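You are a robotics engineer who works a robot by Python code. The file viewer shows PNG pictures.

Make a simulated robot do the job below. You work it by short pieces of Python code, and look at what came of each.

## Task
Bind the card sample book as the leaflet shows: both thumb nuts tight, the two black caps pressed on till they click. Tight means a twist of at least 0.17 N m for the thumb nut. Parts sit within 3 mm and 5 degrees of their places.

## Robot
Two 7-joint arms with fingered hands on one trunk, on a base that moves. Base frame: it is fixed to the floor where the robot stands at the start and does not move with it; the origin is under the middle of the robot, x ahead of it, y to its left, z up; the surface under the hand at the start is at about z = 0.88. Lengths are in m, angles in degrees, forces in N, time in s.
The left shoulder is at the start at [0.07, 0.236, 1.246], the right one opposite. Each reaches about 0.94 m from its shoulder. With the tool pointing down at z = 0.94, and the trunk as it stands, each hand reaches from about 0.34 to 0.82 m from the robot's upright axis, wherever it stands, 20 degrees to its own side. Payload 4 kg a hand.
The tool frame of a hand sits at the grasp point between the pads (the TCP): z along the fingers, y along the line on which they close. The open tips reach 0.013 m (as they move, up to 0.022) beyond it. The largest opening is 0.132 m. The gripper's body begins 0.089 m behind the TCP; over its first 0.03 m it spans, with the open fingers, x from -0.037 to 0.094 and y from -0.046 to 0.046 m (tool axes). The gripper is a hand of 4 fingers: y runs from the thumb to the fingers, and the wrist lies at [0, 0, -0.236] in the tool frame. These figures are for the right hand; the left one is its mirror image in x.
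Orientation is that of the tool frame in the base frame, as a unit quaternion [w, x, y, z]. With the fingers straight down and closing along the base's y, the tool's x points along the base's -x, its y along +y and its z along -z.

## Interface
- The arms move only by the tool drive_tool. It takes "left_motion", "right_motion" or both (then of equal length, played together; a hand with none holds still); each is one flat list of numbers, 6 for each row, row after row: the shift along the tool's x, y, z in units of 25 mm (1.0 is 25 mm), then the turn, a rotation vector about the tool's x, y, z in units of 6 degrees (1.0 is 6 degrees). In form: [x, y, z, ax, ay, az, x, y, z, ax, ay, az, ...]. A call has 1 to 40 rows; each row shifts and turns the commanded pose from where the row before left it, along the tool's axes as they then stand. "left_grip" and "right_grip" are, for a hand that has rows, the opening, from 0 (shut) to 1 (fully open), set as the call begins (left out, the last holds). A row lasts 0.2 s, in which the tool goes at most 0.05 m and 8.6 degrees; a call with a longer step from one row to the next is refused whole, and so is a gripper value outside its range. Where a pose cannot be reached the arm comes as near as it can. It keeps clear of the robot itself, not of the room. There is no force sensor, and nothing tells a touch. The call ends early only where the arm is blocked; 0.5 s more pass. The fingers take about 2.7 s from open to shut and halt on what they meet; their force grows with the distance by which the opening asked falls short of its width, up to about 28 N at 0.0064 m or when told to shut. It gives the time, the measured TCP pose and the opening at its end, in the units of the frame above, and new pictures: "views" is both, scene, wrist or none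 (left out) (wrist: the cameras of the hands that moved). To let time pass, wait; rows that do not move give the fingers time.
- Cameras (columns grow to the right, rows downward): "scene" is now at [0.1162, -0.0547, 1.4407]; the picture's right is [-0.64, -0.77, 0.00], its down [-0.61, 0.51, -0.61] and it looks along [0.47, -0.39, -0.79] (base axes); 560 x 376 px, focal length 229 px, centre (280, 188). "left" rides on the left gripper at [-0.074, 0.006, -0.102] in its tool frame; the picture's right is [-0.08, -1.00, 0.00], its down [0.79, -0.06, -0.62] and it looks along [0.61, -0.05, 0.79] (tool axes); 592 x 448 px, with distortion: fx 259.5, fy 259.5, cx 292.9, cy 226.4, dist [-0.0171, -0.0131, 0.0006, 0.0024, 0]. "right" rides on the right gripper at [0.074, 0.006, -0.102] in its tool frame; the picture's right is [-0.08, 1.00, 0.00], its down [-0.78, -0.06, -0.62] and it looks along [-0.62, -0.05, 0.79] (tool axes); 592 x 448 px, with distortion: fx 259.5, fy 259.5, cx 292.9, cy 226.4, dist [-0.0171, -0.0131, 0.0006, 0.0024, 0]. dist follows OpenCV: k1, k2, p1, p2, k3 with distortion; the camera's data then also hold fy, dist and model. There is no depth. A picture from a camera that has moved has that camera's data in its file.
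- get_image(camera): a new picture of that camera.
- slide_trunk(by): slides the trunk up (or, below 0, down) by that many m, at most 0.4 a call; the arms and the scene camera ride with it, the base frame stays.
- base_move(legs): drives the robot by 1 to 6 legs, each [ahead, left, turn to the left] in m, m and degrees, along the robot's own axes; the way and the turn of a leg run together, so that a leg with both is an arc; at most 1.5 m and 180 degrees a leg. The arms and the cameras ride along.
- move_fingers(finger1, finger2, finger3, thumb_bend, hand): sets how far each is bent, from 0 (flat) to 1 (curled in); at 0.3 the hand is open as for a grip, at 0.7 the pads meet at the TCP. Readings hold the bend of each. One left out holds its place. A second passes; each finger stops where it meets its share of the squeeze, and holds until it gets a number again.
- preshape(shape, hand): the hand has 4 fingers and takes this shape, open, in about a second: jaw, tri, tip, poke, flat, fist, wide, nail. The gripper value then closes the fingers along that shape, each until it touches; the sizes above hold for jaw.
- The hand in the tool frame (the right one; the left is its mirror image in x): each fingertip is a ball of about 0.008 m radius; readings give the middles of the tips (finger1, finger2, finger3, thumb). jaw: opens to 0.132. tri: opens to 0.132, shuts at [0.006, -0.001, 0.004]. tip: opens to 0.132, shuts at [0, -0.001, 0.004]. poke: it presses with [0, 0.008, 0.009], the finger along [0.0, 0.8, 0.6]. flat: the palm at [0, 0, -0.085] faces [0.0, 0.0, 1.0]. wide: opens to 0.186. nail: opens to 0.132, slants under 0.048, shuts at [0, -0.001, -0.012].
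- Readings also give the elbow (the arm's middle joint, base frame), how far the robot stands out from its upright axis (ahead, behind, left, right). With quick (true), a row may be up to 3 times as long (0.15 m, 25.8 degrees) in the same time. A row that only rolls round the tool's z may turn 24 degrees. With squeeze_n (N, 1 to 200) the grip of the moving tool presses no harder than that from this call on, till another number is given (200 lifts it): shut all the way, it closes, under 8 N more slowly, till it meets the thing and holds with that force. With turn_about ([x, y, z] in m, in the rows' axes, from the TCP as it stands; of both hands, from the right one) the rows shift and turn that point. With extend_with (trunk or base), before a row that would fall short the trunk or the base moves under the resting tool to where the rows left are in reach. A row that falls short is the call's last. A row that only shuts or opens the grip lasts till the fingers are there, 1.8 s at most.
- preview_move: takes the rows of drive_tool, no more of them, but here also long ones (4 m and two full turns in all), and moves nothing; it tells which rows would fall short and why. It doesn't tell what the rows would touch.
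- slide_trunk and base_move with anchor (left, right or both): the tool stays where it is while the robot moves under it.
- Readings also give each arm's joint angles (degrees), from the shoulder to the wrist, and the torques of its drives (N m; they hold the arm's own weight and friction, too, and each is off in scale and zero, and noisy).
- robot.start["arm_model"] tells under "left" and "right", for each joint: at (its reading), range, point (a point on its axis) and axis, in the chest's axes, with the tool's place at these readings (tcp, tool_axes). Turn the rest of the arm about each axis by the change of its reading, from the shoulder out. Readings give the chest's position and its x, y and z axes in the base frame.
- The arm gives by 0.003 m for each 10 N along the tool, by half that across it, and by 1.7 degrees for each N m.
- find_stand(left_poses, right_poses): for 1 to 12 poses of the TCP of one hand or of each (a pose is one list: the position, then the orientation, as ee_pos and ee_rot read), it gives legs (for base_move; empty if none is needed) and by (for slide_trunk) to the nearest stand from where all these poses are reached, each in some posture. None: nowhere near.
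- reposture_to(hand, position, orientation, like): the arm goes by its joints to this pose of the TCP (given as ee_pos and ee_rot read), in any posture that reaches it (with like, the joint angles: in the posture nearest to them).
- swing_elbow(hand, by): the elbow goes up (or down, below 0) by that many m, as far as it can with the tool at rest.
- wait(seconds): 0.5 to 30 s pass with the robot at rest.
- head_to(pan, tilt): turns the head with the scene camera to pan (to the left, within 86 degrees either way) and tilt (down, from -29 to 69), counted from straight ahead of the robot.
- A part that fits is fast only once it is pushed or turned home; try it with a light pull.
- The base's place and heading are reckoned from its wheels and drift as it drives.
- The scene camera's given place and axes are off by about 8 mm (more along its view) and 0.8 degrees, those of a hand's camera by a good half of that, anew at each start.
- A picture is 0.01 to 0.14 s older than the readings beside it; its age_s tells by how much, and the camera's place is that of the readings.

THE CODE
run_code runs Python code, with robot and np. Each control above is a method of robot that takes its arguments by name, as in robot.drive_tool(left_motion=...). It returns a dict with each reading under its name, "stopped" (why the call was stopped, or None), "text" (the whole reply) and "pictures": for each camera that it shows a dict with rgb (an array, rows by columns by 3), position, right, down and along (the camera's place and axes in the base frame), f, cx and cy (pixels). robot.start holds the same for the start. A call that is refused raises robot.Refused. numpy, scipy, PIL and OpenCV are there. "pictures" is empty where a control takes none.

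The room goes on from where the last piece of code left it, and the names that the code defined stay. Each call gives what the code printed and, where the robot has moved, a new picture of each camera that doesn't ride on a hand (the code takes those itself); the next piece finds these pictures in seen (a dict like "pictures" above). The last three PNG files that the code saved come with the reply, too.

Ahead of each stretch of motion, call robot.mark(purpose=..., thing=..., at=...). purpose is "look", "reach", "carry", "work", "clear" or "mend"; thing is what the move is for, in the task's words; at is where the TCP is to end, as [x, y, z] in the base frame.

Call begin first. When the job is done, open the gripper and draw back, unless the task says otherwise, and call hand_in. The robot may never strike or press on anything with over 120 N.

Request:
begin()

```text
The code runs in /workdir/runs/start0.
time: 0.0
left_ee_pos: [0.4847, -0.0216, 1.2069]
left_ee_rot: [-0.001, 0.001, 1.0, 0.001]
left_gripper_width: 0.1319
left_shape: jaw
left_bend: [0.3, 0.3, 0.3, 0.3]
left_fingertips: [[-0.0226, 0.0746, 0.0054], [0.0007, 0.0743, 0.0046], [0.0233, 0.0737, 0.0054], [-0.0003, -0.0761, 0.0035]]
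left_joint angles: [136.9, 3.4, -106.6, 83.7, -83.7, 47.8, -104.1]
left_joint torques: [17.85, 2.99, 5.07, -4.27, -0.14, -0.07, 0.05]
left_elbow: [0.314, 0.2264, 1.4914]
right_ee_pos: [0.3664, -0.5374, 1.1557]
right_ee_rot: [0.0, 0.0, 1.0, 0.001]
right_gripper_width: 0.1321
right_shape: jaw
right_bend: [0.3, 0.3, 0.3, 0.3]
right_fingertips: [[0.0232, 0.074, 0.0041], [0.0003, 0.0742, 0.0043], [-0.023, 0.075, 0.0049], [0.0002, -0.0755, 0.0038]]
right_joint angles: [8.1, 128.1, -4.2, 105.6, -83.8, 37.5, 13.5]
right_joint torques: [8.08, 13.8, 7.56, -3.16, -0.03, 0.13, 0.11]
right_elbow: [0.0683, -0.5099, 1.4596]
trunk travel left (down, up): [-0.725, 0.215]
robot x, y, heading: [-0.0013, 0.002, 0.1]
stands out: [0.585, 0.288, 0.301, 0.624]
chest position: [0.0035, -0.0027, 1.2452]
chest axes: [[1.0, 0.0, -0.0026], [0.0, 1.0, 0.0019], [0.0026, -0.0019, 1.0]]
head pan, tilt: [-39.8, 52.4]
at 0 s; pictures: scene
```

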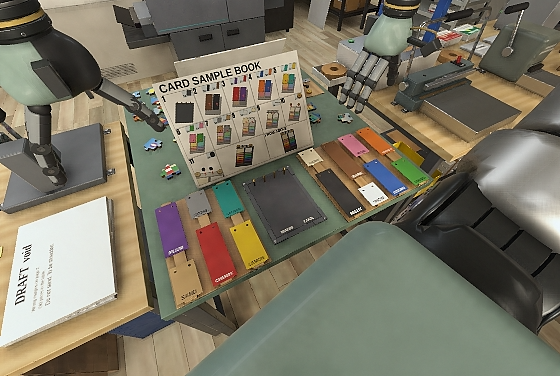

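```python
from PIL import Image
import cv2, json
print(robot.start.keys())
print(robot.start['text'])
def save(p,name,scale=2,box=None):
    im=Image.fromarray(p['rgb'])
    if box: im=im.crop(box)
    im=im.resize((int(im.width*scale),int(im.height*scale)),Image.LANCZOS)
    im.save(name)
s=robot.get_image(camera='scene'); print(s.keys())
S=s['pictures']['scene']; print({k:v for k,v in S.items() if k!='rgb'})
save(S,'s0.png',5,(130,40,450,320))
L=robot.get_image(camera='left')['pictures']['left']
R=robot.get_image(camera='right')['pictures']['right']
print({k:v for k,v in R.items() if k!='rgb'})
save(L,'l0.png',2);save(R,'r0.png',2)
```

```text
dict_keys(['stopped', 'text', 'time', 'left_ee_pos', 'left_ee_rot', 'left_gripper_width', 'left_shape', 'left_bend', 'left_fingertips', 'left_joint angles', 'left_joint torques', 'left_elbow', 'right_ee_pos', 'right_ee_rot', 'right_gripper_width', 'right_shape', 'right_bend', 'right_fingertips', 'right_joint angles', 'right_joint torques', 'right_elbow', 'trunk travel left (down, up)', 'robot x, y, heading', 'stands out', 'chest position', 'chest axes', 'head pan, tilt', 'pictures', 'arm_model'])
time: 0.0
left_ee_pos: [0.4847, -0.0216, 1.2069]
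left_ee_rot: [-0.001, 0.001, 1.0, 0.001]
left_gripper_width: 0.1319
left_shape: jaw
left_bend: [0.3, 0.3, 0.3, 0.3]
left_fingertips: [[-0.0226, 0.0746, 0.0054], [0.0007, 0.0743, 0.0046], [0.0233, 0.0737, 0.0054], [-0.0003, -0.0761, 0.0035]]
left_joint angles: [136.9, 3.4, -106.6, 83.7, -83.7, 47.8, -104.1]
left_joint torques: [17.85, 2.99, 5.07, -4.27, -0.14, -0.07, 0.05]
left_elbow: [0.314, 0.2264, 1.4914]
right_ee_pos: [0.3664, -0.5374, 1.1557]
right_ee_rot: [0.0, 0.0, 1.0, 0.001]
right_gripper_width: 0.1321
right_shape: jaw
right_bend: [0.3, 0.3, 0.3, 0.3]
right_fingertips: [[0.0232, 0.074, 0.0041], [0.0003, 0.0742, 0.0043], [-0.023, 0.075, 0.0049], [0.0002, -0.0755, 0.0038]]
right_joint angles: [8.1, 128.1, -4.2, 105.6, -83.8, 37.5, 13.5]
right_joint torques: [8.08, 13.8, 7.56, -3.16, -0.03, 0.13, 0.11]
right_elbow: [0.0683, -0.5099, 1.4596]
trunk travel left (down, up): [-0.725, 0.215]
robot x, y, heading: [-0.0013, 0.002, 0.1]
stands out: [0.585, 0.288, 0.301, 0.624]
chest position: [0.0035, -0.0027, 1.2452]
chest axes: [[1.0, 0.0, -0.0026], [0.0, 1.0, 0.0019], [0.0026, -0.0019, 1.0]]
head pan, tilt: [-39.8, 52.4]
dict_keys(['stopped', 'text', 'taken', 'pictures'])
{'position': array([ 0.1162, -0.0547,  1.4407]), 'right': array([-6.405e-01, -7.679e-01,  2.000e-04]), 'down': array([-0.6098,  0.5084, -0.608 ]), 'along': array([ 0.4668, -0.3896, -0.7939]), 'f': 229.4, 'cx': 280.0, 'cy': 188.0, 'age_s': 0.13}
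{'position': array([ 0.2938, -0.5319,  1.2584]), 'right': array([0.0791, 0.9969, 0.0012]), 'down': array([ 0.7852, -0.063 ,  0.6161]), 'along': array([ 0.6143, -0.0479, -0.7877]), 'f': 259.5, 'cx': 292.9, 'cy': 226.4, 'fy': 259.5, 'dist': array([-0.0171, -0.0131,  0.0006,  0.0024,  0.    ]), 'model': 'radial', 'age_s': 0.115}
at 0 s; pictures: s0.png, l0.png, r0.png
```

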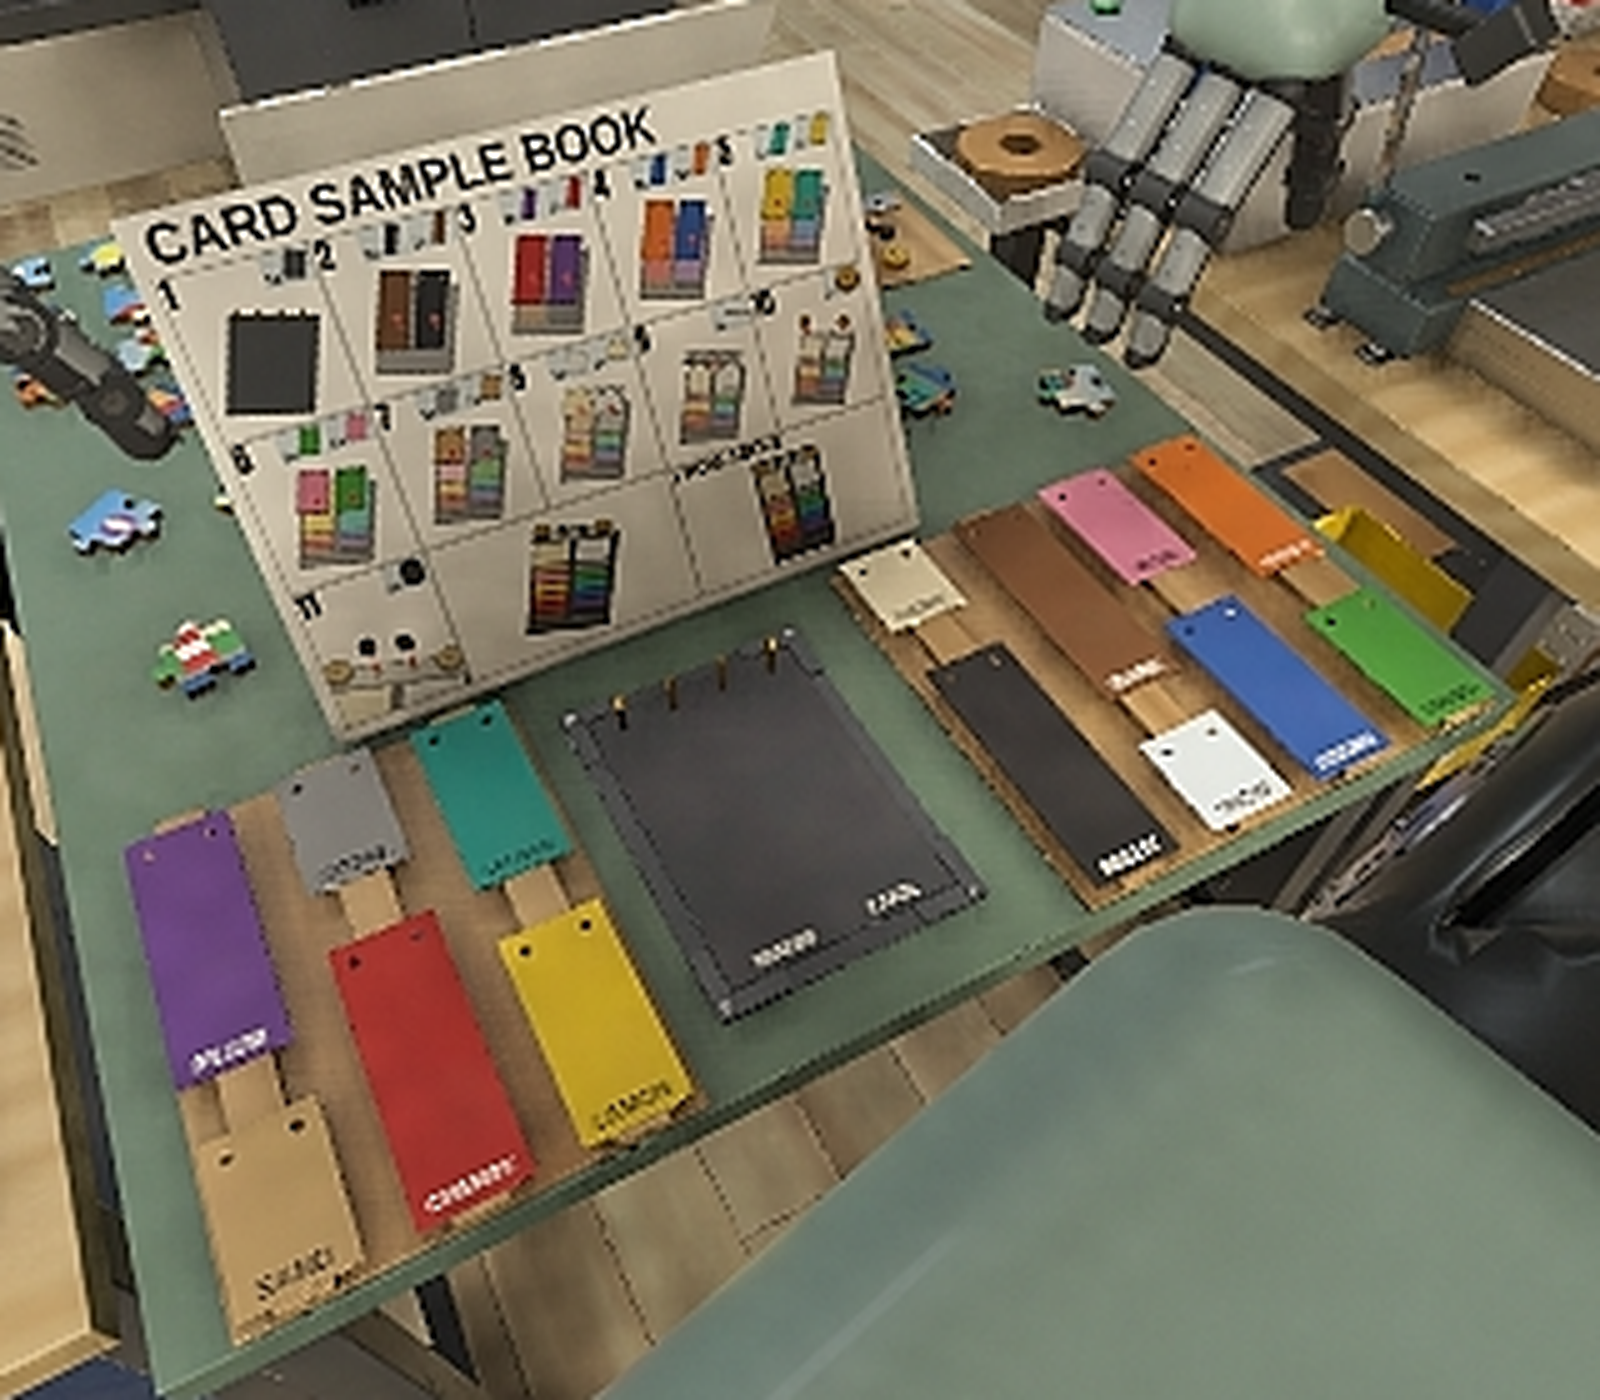

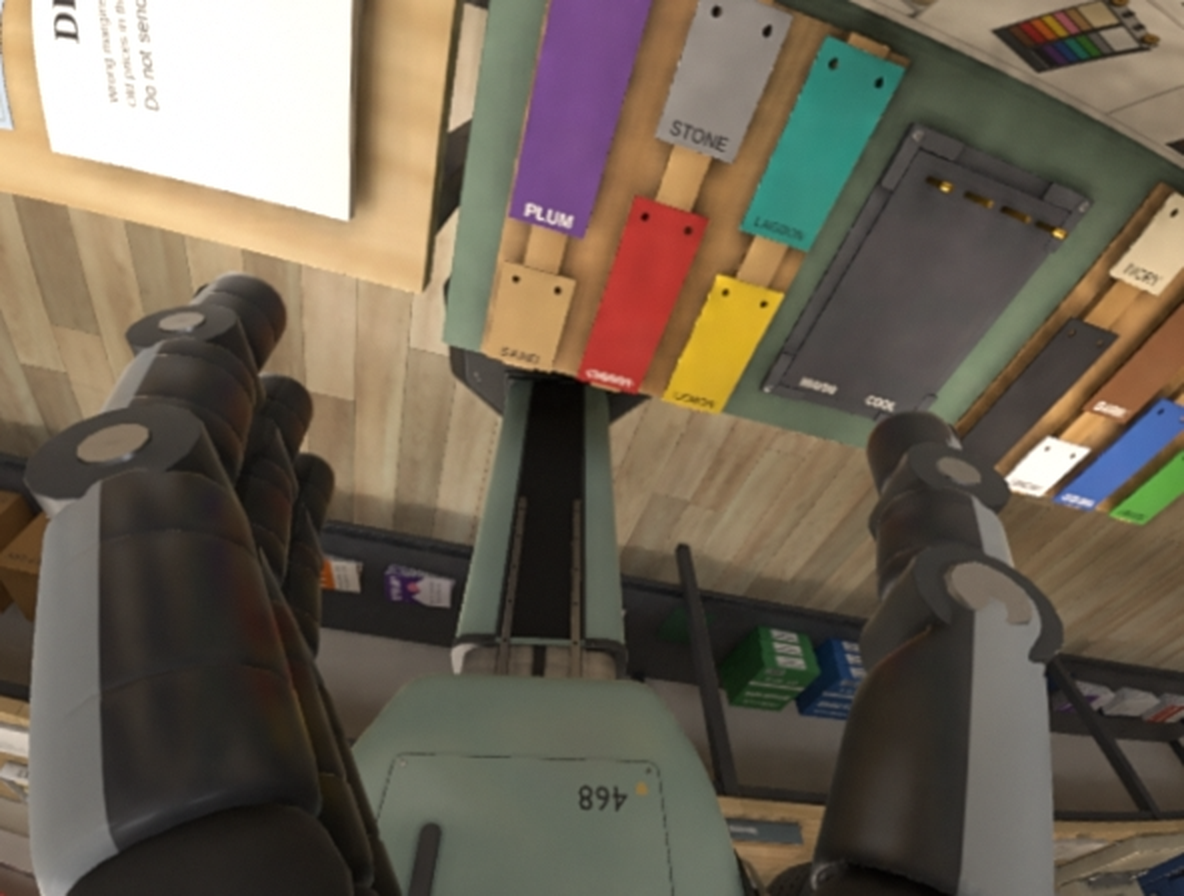

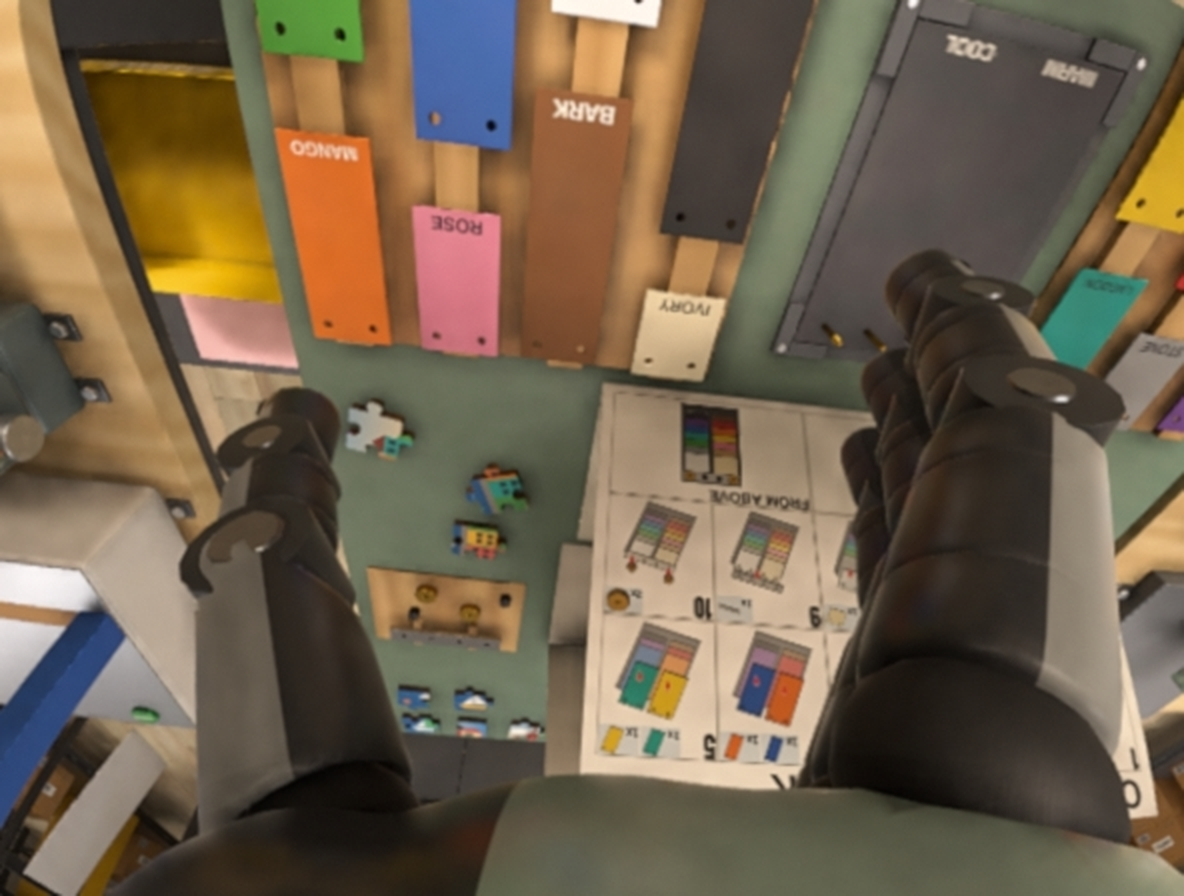

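```python
from scipy.spatial.transform import Rotation as Rot
def cam_R(p): return np.array([p['right'],p['down'],p['along']])
def K_of(p): return np.array([[p['f'],0,p['cx']],[0,p.get('fy',p['f']),p['cy']],[0,0,1.]])
def dist_of(p): return np.array(p.get('dist',np.zeros(5)),float)
def proj(p,X):
    X=np.asarray(X,float); sh=X.shape[:-1]
    c=(X.reshape(-1,3)-p['position'])@cam_R(p).T
    x=c[:,0]/c[:,2]; y=c[:,1]/c[:,2]; k1,k2,p1,p2,k3=dist_of(p)
    r2=x*x+y*y; rad=1+k1*r2+k2*r2**2+k3*r2**3
    xd=x*rad+2*p1*x*y+p2*(r2+2*x*x); yd=y*rad+p1*(r2+2*y*y)+2*p2*x*y
    u=p['f']*xd+p['cx']; v=p.get('fy',p['f'])*yd+p['cy']
    bad=(c[:,2]<=0.005)|(r2>3.2); u[bad]=-1e4; v[bad]=-1e4
    return np.stack([u,v],-1).reshape(sh+(2,))
def ray(p,uv):
    n=cv2.undistortPointsIter(np.array([[uv]],float),K_of(p),dist_of(p),None,None,(3,50,1e-9))[0,0]
    d=np.array([n[0],n[1],1.])@cam_R(p); return d/np.linalg.norm(d)
def hit(p,uv,z):
    d=ray(p,uv); return p['position']+d*(z-p['position'][2])/d[2]
def tri(obs):
    A=np.zeros((3,3));b=np.zeros(3)
    for p,uv in obs:
        d=ray(p,uv);M=np.eye(3)-np.outer(d,d);A+=M;b+=M@p['position']
    X=np.linalg.solve(A,b)
    return X,[np.round(proj(p,X)-uv,1) for p,uv in obs]
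def avg(cam,n=8):
    ps=[robot.get_image(camera=cam)['pictures'][cam] for i in range(n)]
    q=dict(ps[0]); q['rgb']=np.mean([x['rgb'].astype(float) for x in ps],0).round().astype(np.uint8); return q
def ortho(p,x0,x1,y0,y1,z,res=0.0005,grid=0.05):
    # picture up = +x, left = +y
    xs=np.arange(x1,x0,-res); ys=np.arange(y1,y0,-res)
    X,Y=np.meshgrid(xs,ys,indexing='ij')
    uv=proj(p,np.stack([X,Y,np.full_like(X,z)],-1)).astype(np.float32)
    im=cv2.remap(p['rgb'],uv[...,0],uv[...,1],cv2.INTER_CUBIC)
    if grid:
        for gx in np.arange(np.ceil(x0/grid)*grid,x1,grid):
            r=int(round((x1-gx)/res)); cv2.line(im,(0,r),(12,r),(255,255,0),1); cv2.putText(im,'%.3f'%gx,(14,r+4),0,0.4,(255,255,0),1)
            for gy in np.arange(np.ceil(y0/grid)*grid,y1,grid):
                c=int(round((y1-gy)/res)); cv2.drawMarker(im,(c,r),(0,255,255),0,5,1)
        for gy in np.arange(np.ceil(y0/grid)*grid,y1,grid):
            c=int(round((y1-gy)/res)); cv2.putText(im,'%.3f'%gy,(c-20,12),0,0.4,(255,255,0),1)
    return im
def out(im,name): Image.fromarray(im).save(name)
S=avg('scene');L=avg('left');R=avg('right')
S0,L0,R0=S,L,R
out(ortho(S,0.1,0.75,-0.8,0.1,0.88,0.0006),'o_s.png')
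out(ortho(L,0.1,0.75,-0.8,0.1,0.88,0.0006),'o_l.png')
out(ortho(R,0.1,0.75,-0.8,0.1,0.88,0.0006),'o_r.png')
print(json.dumps(robot.start['arm_model'],default=lambda x:np.asarray(x).tolist()))
```

```text
{"left": {"at": [136.95, 3.36, -106.65, 83.65, -83.66, 47.84, -104.09], "range": [[-66.0, 170.0], [-23.0, 147.0], [-147.0, 147.0], [2.0, 144.0], [-84.0, 84.0], [-115.0, 115.0], [-172.0, 172.0]], "point": [[0.0667, 0.1647, 0.0001], [0.0667, 0.2379, 0.0], [0.1375, 0.2442, 0.0762], [0.3105, 0.2287, 0.2492], [0.421, -0.0306, 0.2529], [0.4776, -0.0166, 0.2004], [0.4779, -0.0168, 0.1454]], "axis": [[0.0, -1.0, 0.0019], [-0.7325, 0.0013, 0.6807], [-0.6796, -0.06, -0.7312], [0.6904, 0.2847, -0.665], [-0.648, -0.1654, -0.7435], [-0.2435, 0.9699, -0.0036], [-0.0041, 0.0027, 1.0]], "slides": [false, false, false, false, false, false, false], "tcp": [0.4786, -0.0172, -0.036], "tool_axes": [[-1.0, 0.0, -0.0041], [0.0, 1.0, -0.0027], [0.0041, -0.0027, -1.0]]}, "right": {"at": [8.12, 128.06, -4.24, 105.58, -83.84, 37.55, 13.48], "range": [[-66.0, 170.0], [-23.0, 147.0], [-147.0, 147.0], [2.0, 144.0], [-84.0, 84.0], [-115.0, 115.0], [-172.0, 172.0]], "point": [[0.0667, -0.1599, 0.0008], [0.0667, -0.2331, 0.0009], [0.0575, -0.315, 0.0646], [0.0671, -0.5076, 0.2161], [0.3481, -0.4849, 0.2125], [0.3595, -0.5315, 0.1504], [0.3597, -0.5317, 0.0954]], "axis": [[0.0, -1.0, 0.0019], [-0.9896, -0.0003, -0.1439], [-0.0887, -0.7862, 0.6116], [-0.0399, 0.6164, 0.7865], [0.1818, -0.7695, 0.6123], [0.9726, 0.2326, 0.0035], [0.0043, -0.0027, -1.0]], "slides": [false, false, false, false, false, false, false], "tcp": [0.3605, -0.5322, -0.0859], "tool_axes": [[-1.0, 0.0006, -0.0043], [0.0006, 1.0, -0.0027], [0.0043, -0.0027, -1.0]]}}
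at 0 s; pictures: o_s.png, o_l.png, o_r.png
```

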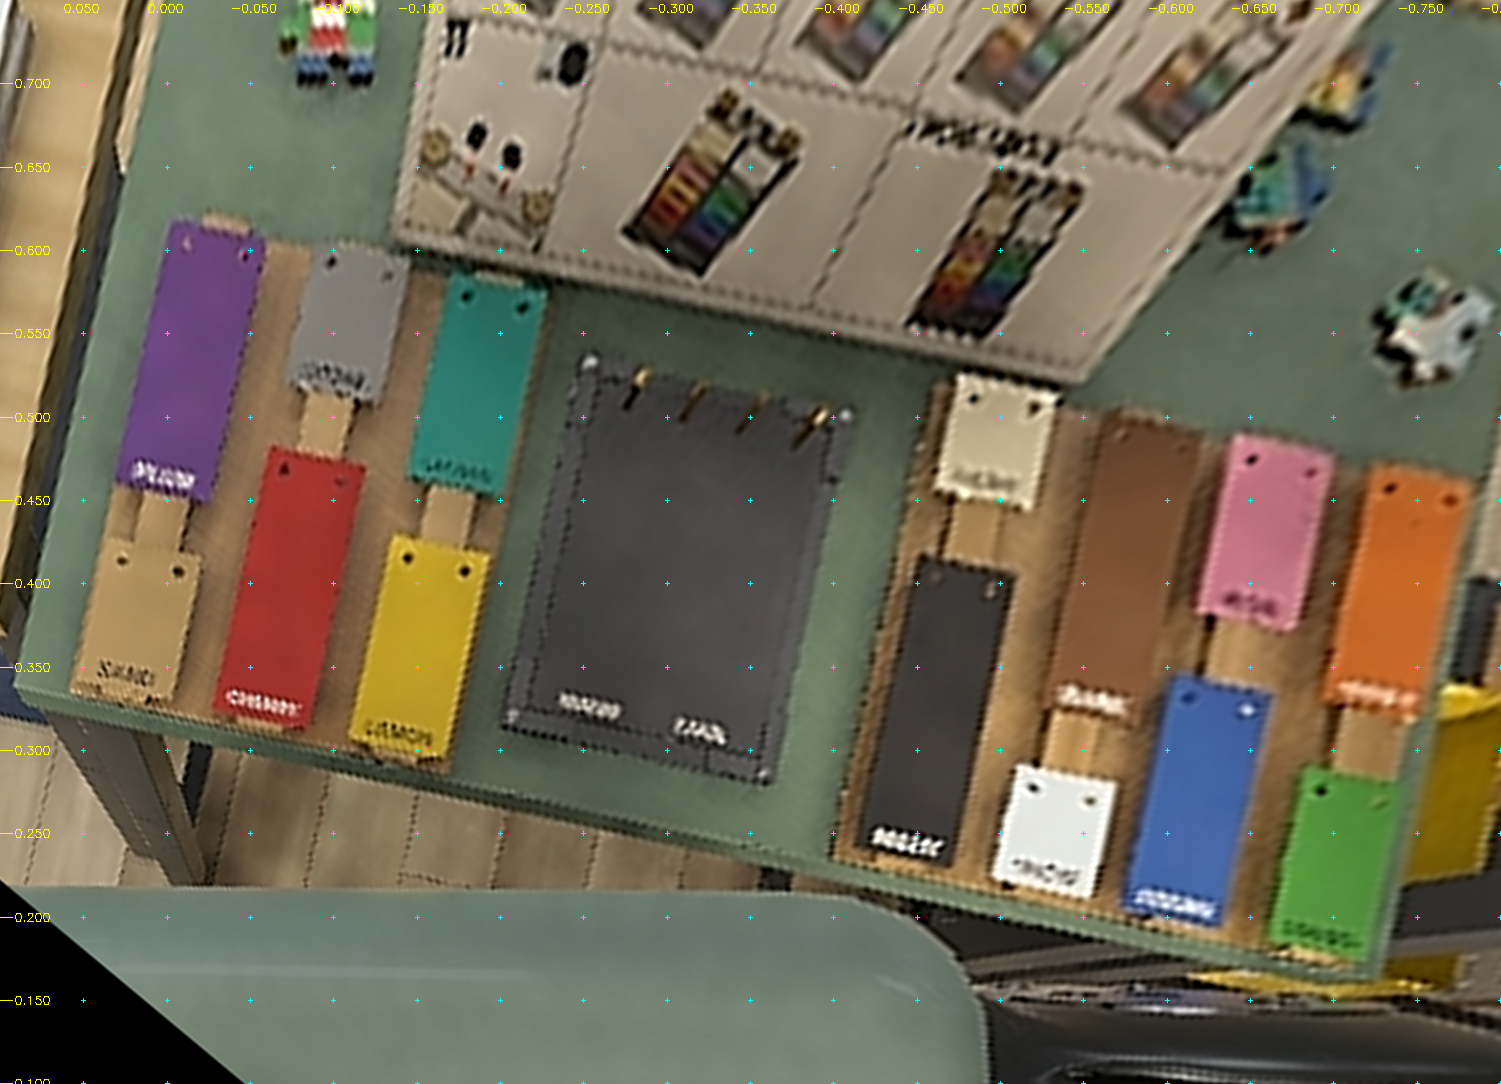

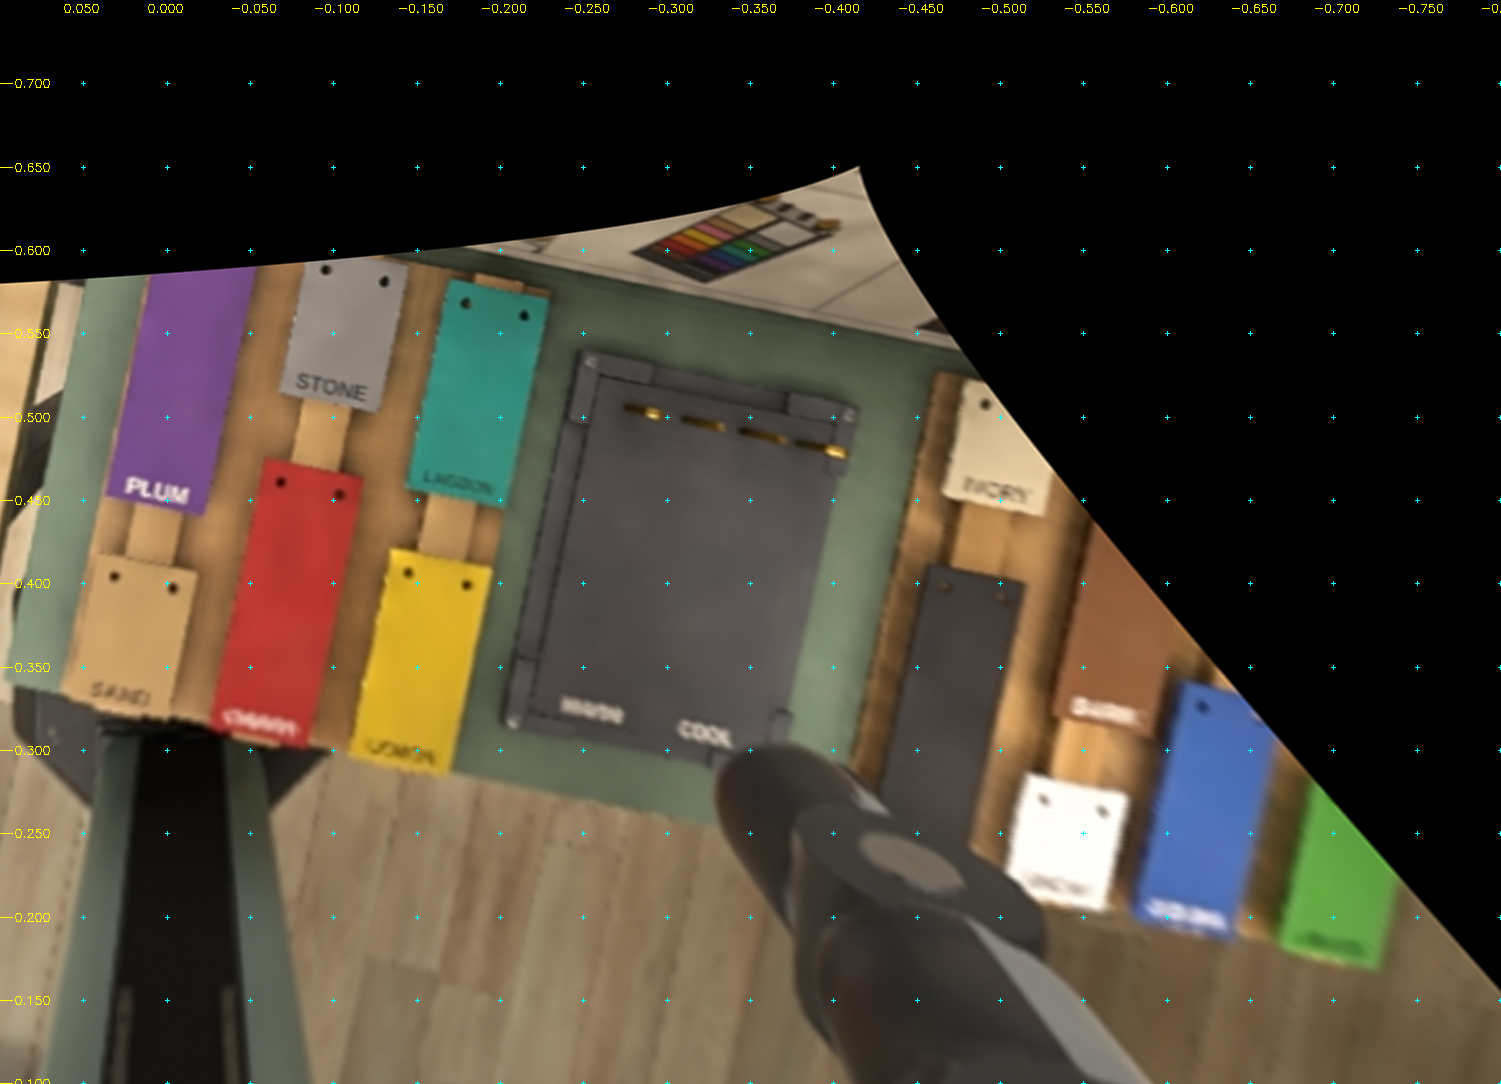

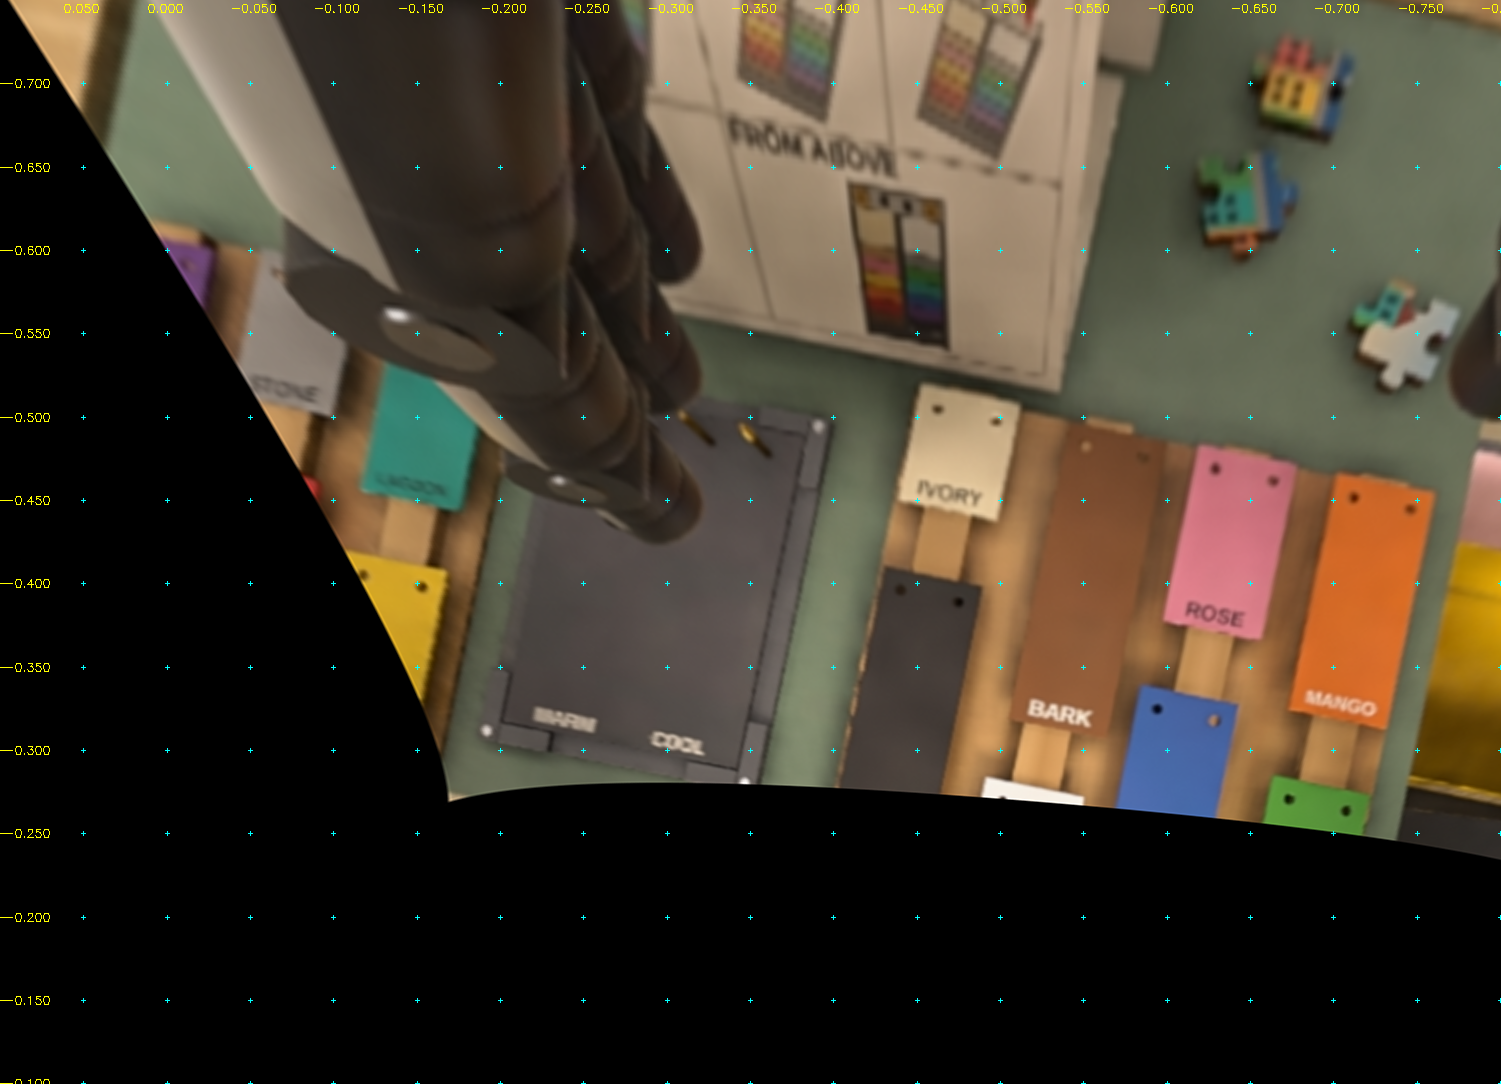

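```python
def warpq(p,quad,W,H):
    M=cv2.getPerspectiveTransform(np.float32([[0,0],[W,0],[W,H],[0,H]]),np.float32(quad))
    return cv2.warpPerspective(p['rgb'],M,(W,H),flags=cv2.INTER_LANCZOS4|cv2.WARP_INVERSE_MAP)
q=np.array([[110,220],[833,52],[918,530],[340,742]])/5+[130,40]-0.4
out(warpq(S,q,1600,1130),'leaf_s.png')
im=Image.fromarray(R['rgb']).crop((270,180,440,410)).rotate(180).resize((170*6,230*6),Image.LANCZOS); im.save('leaf_r.png')
im=Image.fromarray(R['rgb']).crop((170,260,290,380)).rotate(180).resize((120*9,120*9),Image.LANCZOS); im.save('parts_r.png')
```

```text
at 0 s; pictures: leaf_s.png, leaf_r.png, parts_r.png
```

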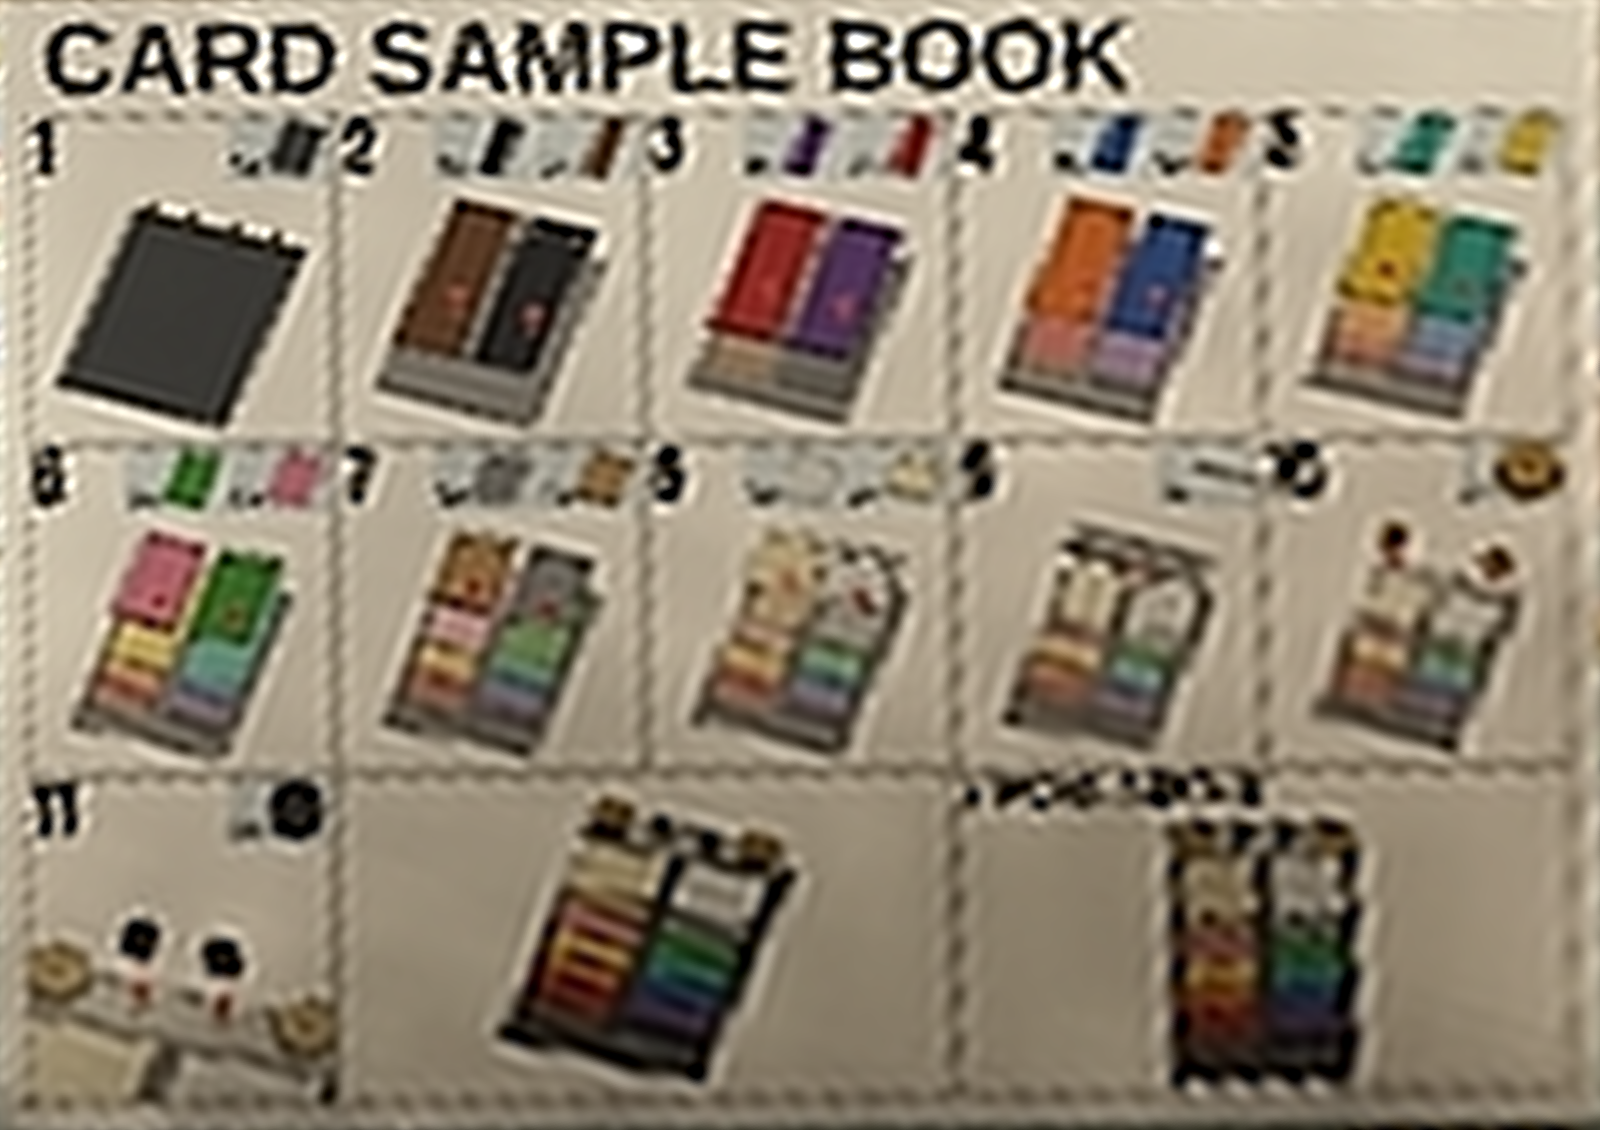

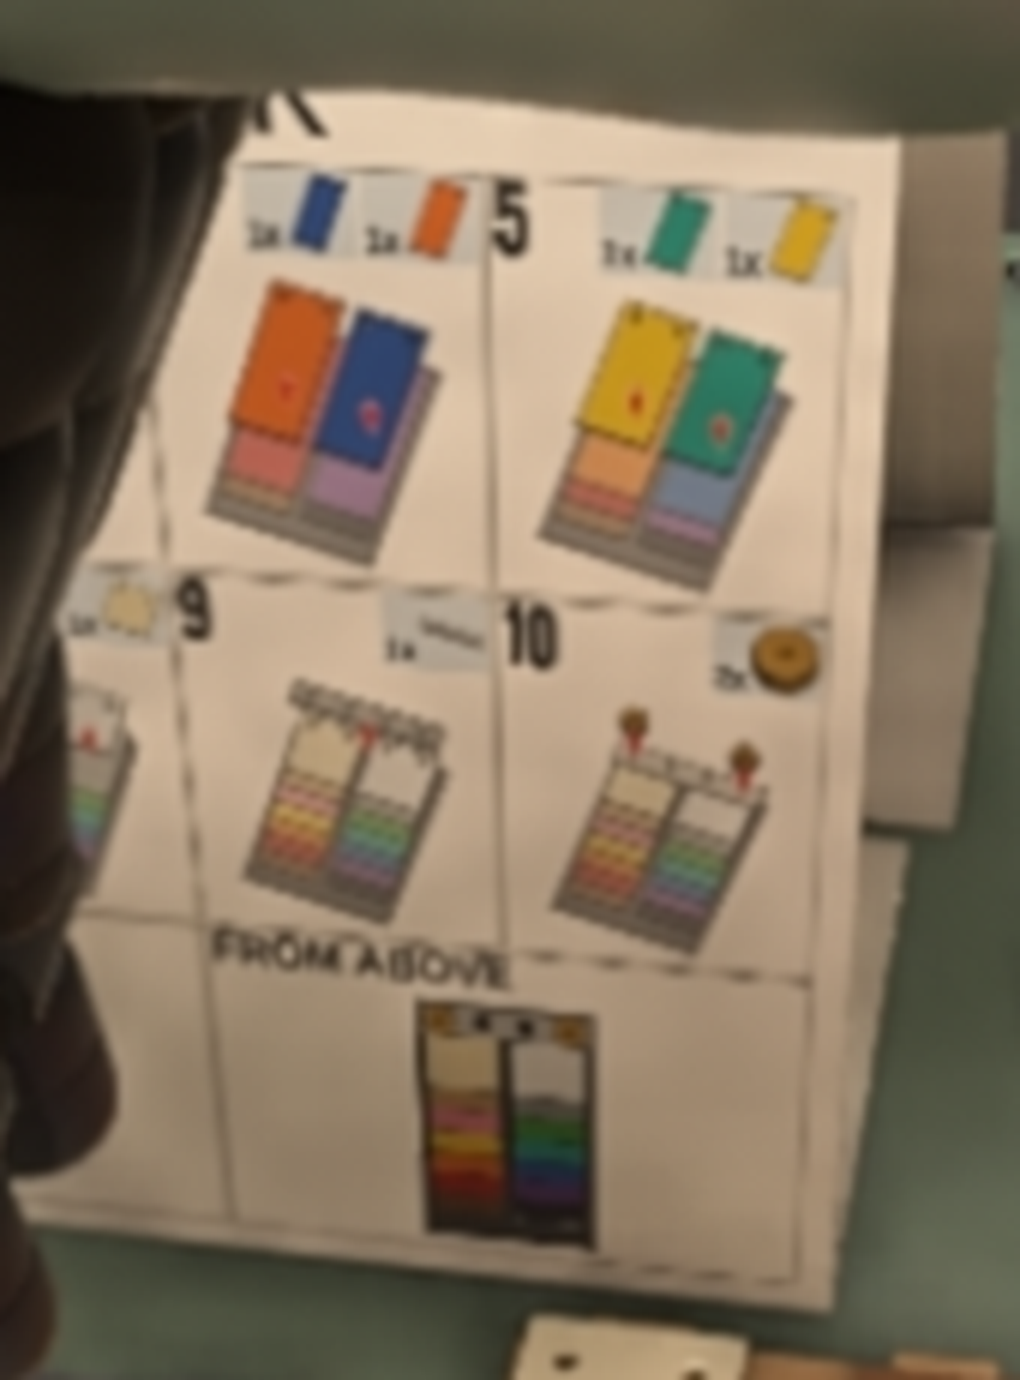

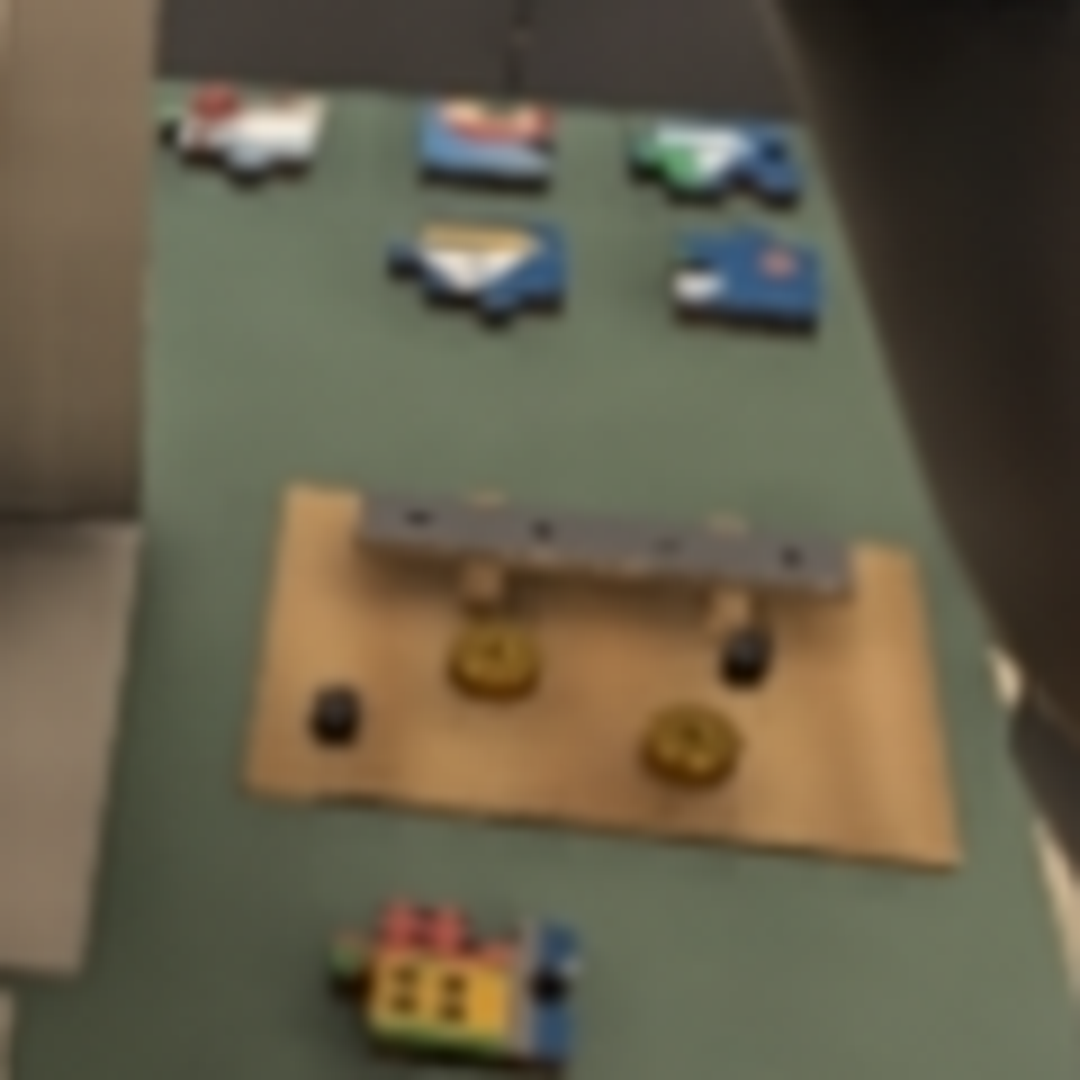

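```python
def o2w(c,r,x1=0.75,y1=0.1,res=0.0006,z=0.88): return np.array([x1-r*res,y1-c*res,z])
def blob(p,uv,rad=3.0,it=3):
    im=p['rgb'].astype(float); uv=np.array(uv,float)
    for _ in range(it):
        u0,v0=int(round(uv[0])),int(round(uv[1])); n=int(rad*1.6)+2
        vv,uu=np.mgrid[v0-n:v0+n+1,u0-n:u0+n+1]
        pa=im[vv.clip(0,im.shape[0]-1),uu.clip(0,im.shape[1]-1)]
        d=np.hypot(uu-uv[0],vv-uv[1])
        bg=np.median(pa[(d>rad)&(d<rad*1.5)],0)
        w=np.linalg.norm(pa-bg,axis=-1); w=w*(d<=rad); w=np.clip(w-0.25*w.max(),0,None)
        uv=np.array([(w*uu).sum(),(w*vv).sum()])/w.sum()
    return uv
F={ # ortho pixel guesses: scene, left, right
'stoneL':((331,260),(326,269),None),'stoneR':((388,274),(384,281),None),
'lagL':((466,296),(465,303),None),'lagR':((523,306),(524,315),None),
'cheL':((284,468),(280,482),None),'cheR':((341,481),(339,494),None),
'lemL':((407,558),(408,572),(363,574)),'lemR':((464,571),(466,584),(421,586)),
'sandL':((122,560),(114,576),None),'sandR':((178,571),(173,588),None),
'ivoL':((973,398),(985,404),(937,408)),'ivoR':((1034,407),None,(996,421)),
'rosL':((1251,459),None,(1215,468)),'rosR':((1311,471),None,(1273,481)),
'manL':((1390,487),None,(1353,497)),'manR':((1450,499),None,(1410,509)),
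'bluL':((1187,697),(1202,707),(1157,709)),'bluR':((1246,709),None,(1213,720)),
'graL':((1321,790),None,(1289,799)),'graR':((1379,801),None,(1345,810)),
'snoL':((1033,788),(1043,799),None),'snoR':((1089,800),(1103,811),None),
'scr1':((589,361),(590,361),None),'scr2':((846,413),(849,414),(818,426)),'scr3':((513,716),(513,721),(487,730)),
}
obs={}
for k,g in F.items():
    o=[]
    for nm,p,gg in zip('SLR',(S,L,R),g):
        if gg is None: continue
        uv=blob(p,proj(p,o2w(*gg)),2.3 if nm=='S' else 3.2); o.append((nm,uv))
    obs[k]=o
    X,e=tri([({'S':S,'L':L,'R':R}[n],uv) for n,uv in o]); print(k,np.round(X,4),[n for n,_ in o],e)
def crop(p,c,h,sc,name=None,marks=()):
    u0,v0=int(round(c[0]))-h,int(round(c[1]))-h
    M=np.float32([[sc,0,-u0*sc],[0,sc,-v0*sc]])
    im=cv2.warpAffine(p['rgb'],M,(2*h*sc,2*h*sc),flags=cv2.INTER_CUBIC)
    for u in range(int(np.ceil(u0/10))*10,u0+2*h,10):
        cv2.line(im,((u-u0)*sc,0),((u-u0)*sc,8),(255,255,0),1); cv2.putText(im,str(u),((u-u0)*sc-12,20),0,0.4,(255,255,0),1)
    for v in range(int(np.ceil(v0/10))*10,v0+2*h,10):
        cv2.line(im,(0,(v-v0)*sc),(8,(v-v0)*sc),(255,255,0),1); cv2.putText(im,str(v),(10,(v-v0)*sc+4),0,0.4,(255,255,0),1)
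    for m in marks:
        cv2.drawMarker(im,(int(round((m[0]-u0)*sc)),int(round((m[1]-v0)*sc))),(0,255,255),0,9,1)
    if name: out(im,name)
    return im
out(np.hstack([crop(S,(270,178),30,12),crop(S,(310,88),30,12)]),'a.png')
out(np.hstack([crop(L,(497,103),45,9),crop(R,(425,165),45,9)]),'b.png')
crop(R,(225,305),45,12,'c.png');
```

```text
stoneL [ 0.5883 -0.0964  0.8847] ['S', 'L'] [array([-0.5,  0.5]), array([ 1.6, -0.1])]
stoneR [ 0.5812 -0.1308  0.8835] ['S', 'L'] [array([-0.3,  0.3]), array([ 1.1, -0.1])]
lagL [ 0.5683 -0.1781  0.8845] ['S', 'L'] [array([-0.2,  0.2]), array([ 0.6, -0.1])]
lagR [ 0.5609 -0.2116  0.8857] ['S', 'L'] [array([-0.,  0.]), array([ 0., -0.])]
cheL [ 0.463  -0.0686  0.8885] ['S', 'L'] [array([-0.4,  0.4]), array([ 1., -0.])]
cheR [ 0.4557 -0.1024  0.8887] ['S', 'L'] [array([-0.2,  0.2]), array([ 0.4, -0. ])]
lemL [ 0.4059 -0.1394  0.897 ] ['S', 'L', 'R'] [array([-0.6,  0.7]), array([-1.1,  4. ]), array([-4.9,  4.4])]
lemR [ 0.3989 -0.1733  0.8961] ['S', 'L', 'R'] [array([-0.5,  0.5]), array([-1.3,  3.6]), array([-4.6,  4.2])]
sandL [0.4084 0.0279 0.8904] ['S', 'L'] [array([-1. ,  0.7]), array([ 1.6, -0. ])]
sandR [ 0.4015 -0.0058  0.8908] ['S', 'L'] [array([-0.7,  0.5]), array([ 1.2, -0. ])]
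ivoL [ 0.5024 -0.4696  0.8953] ['S', 'L', 'R'] [array([-1.,  0.]), array([-5. ,  4.2]), array([-3. ,  3.7])]
ivoR [ 0.4859 -0.4995  0.9057] ['S', 'R'] [array([0.5, 0.5]), array([0.3, 1.5])]
rosL [ 0.4568 -0.6222  0.9068] ['S', 'R'] [array([0.1, 0. ]), array([0. , 0.2])]
rosR [ 0.4485 -0.6539  0.909 ] ['S', 'R'] [array([-0.1, -0.1]), array([-0.1, -0.2])]
manL [ 0.4394 -0.6983  0.9092] ['S', 'R'] [array([-0., -0.]), array([-0., -0.])]
manR [ 0.4282 -0.7224  0.9217] ['S', 'R'] [array([0., 0.]), array([0. , 0.1])]
bluL [ 0.328  -0.5963  0.8948] ['S', 'L', 'R'] [array([-0.9, -0.1]), array([-3.8,  2.5]), array([-3.1,  4.6])]
bluR [ 0.3158 -0.6223  0.9043] ['S', 'R'] [array([-0.2, -0.1]), array([-0.3, -0.5])]
graL [ 0.2707 -0.6654  0.9026] ['S', 'R'] [array([-0.5, -0.1]), array([-1.1, -1.5])]
graR [ 0.2639 -0.6972  0.9042] ['S', 'R'] [array([-0.7, -0.1]), array([-1.5, -1.8])]
snoL [ 0.2759 -0.5148  0.8878] ['S', 'L'] [array([ 0.2, -0.4]), array([-0.8, -0.1])]
snoR [ 0.2684 -0.5497  0.887 ] ['S', 'L'] [array([ 0.2, -0.5]), array([-1.1, -0.2])]
scr1 [ 0.5331 -0.2538  0.8803] ['S', 'L'] [array([ 0., -0.]), array([-0., -0.])]
scr2 [ 0.4952 -0.3982  0.8896] ['S', 'L', 'R'] [array([-0.9,  0.3]), array([-3.5,  4.2]), array([-3. ,  3.6])]
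scr3 [ 0.3164 -0.2034  0.8894] ['S', 'L', 'R'] [array([-0.1,  0.7]), array([-0.6,  2.4]), array([-3.5,  4.3])]
at 0 s; pictures: a.png, b.png, c.png
```

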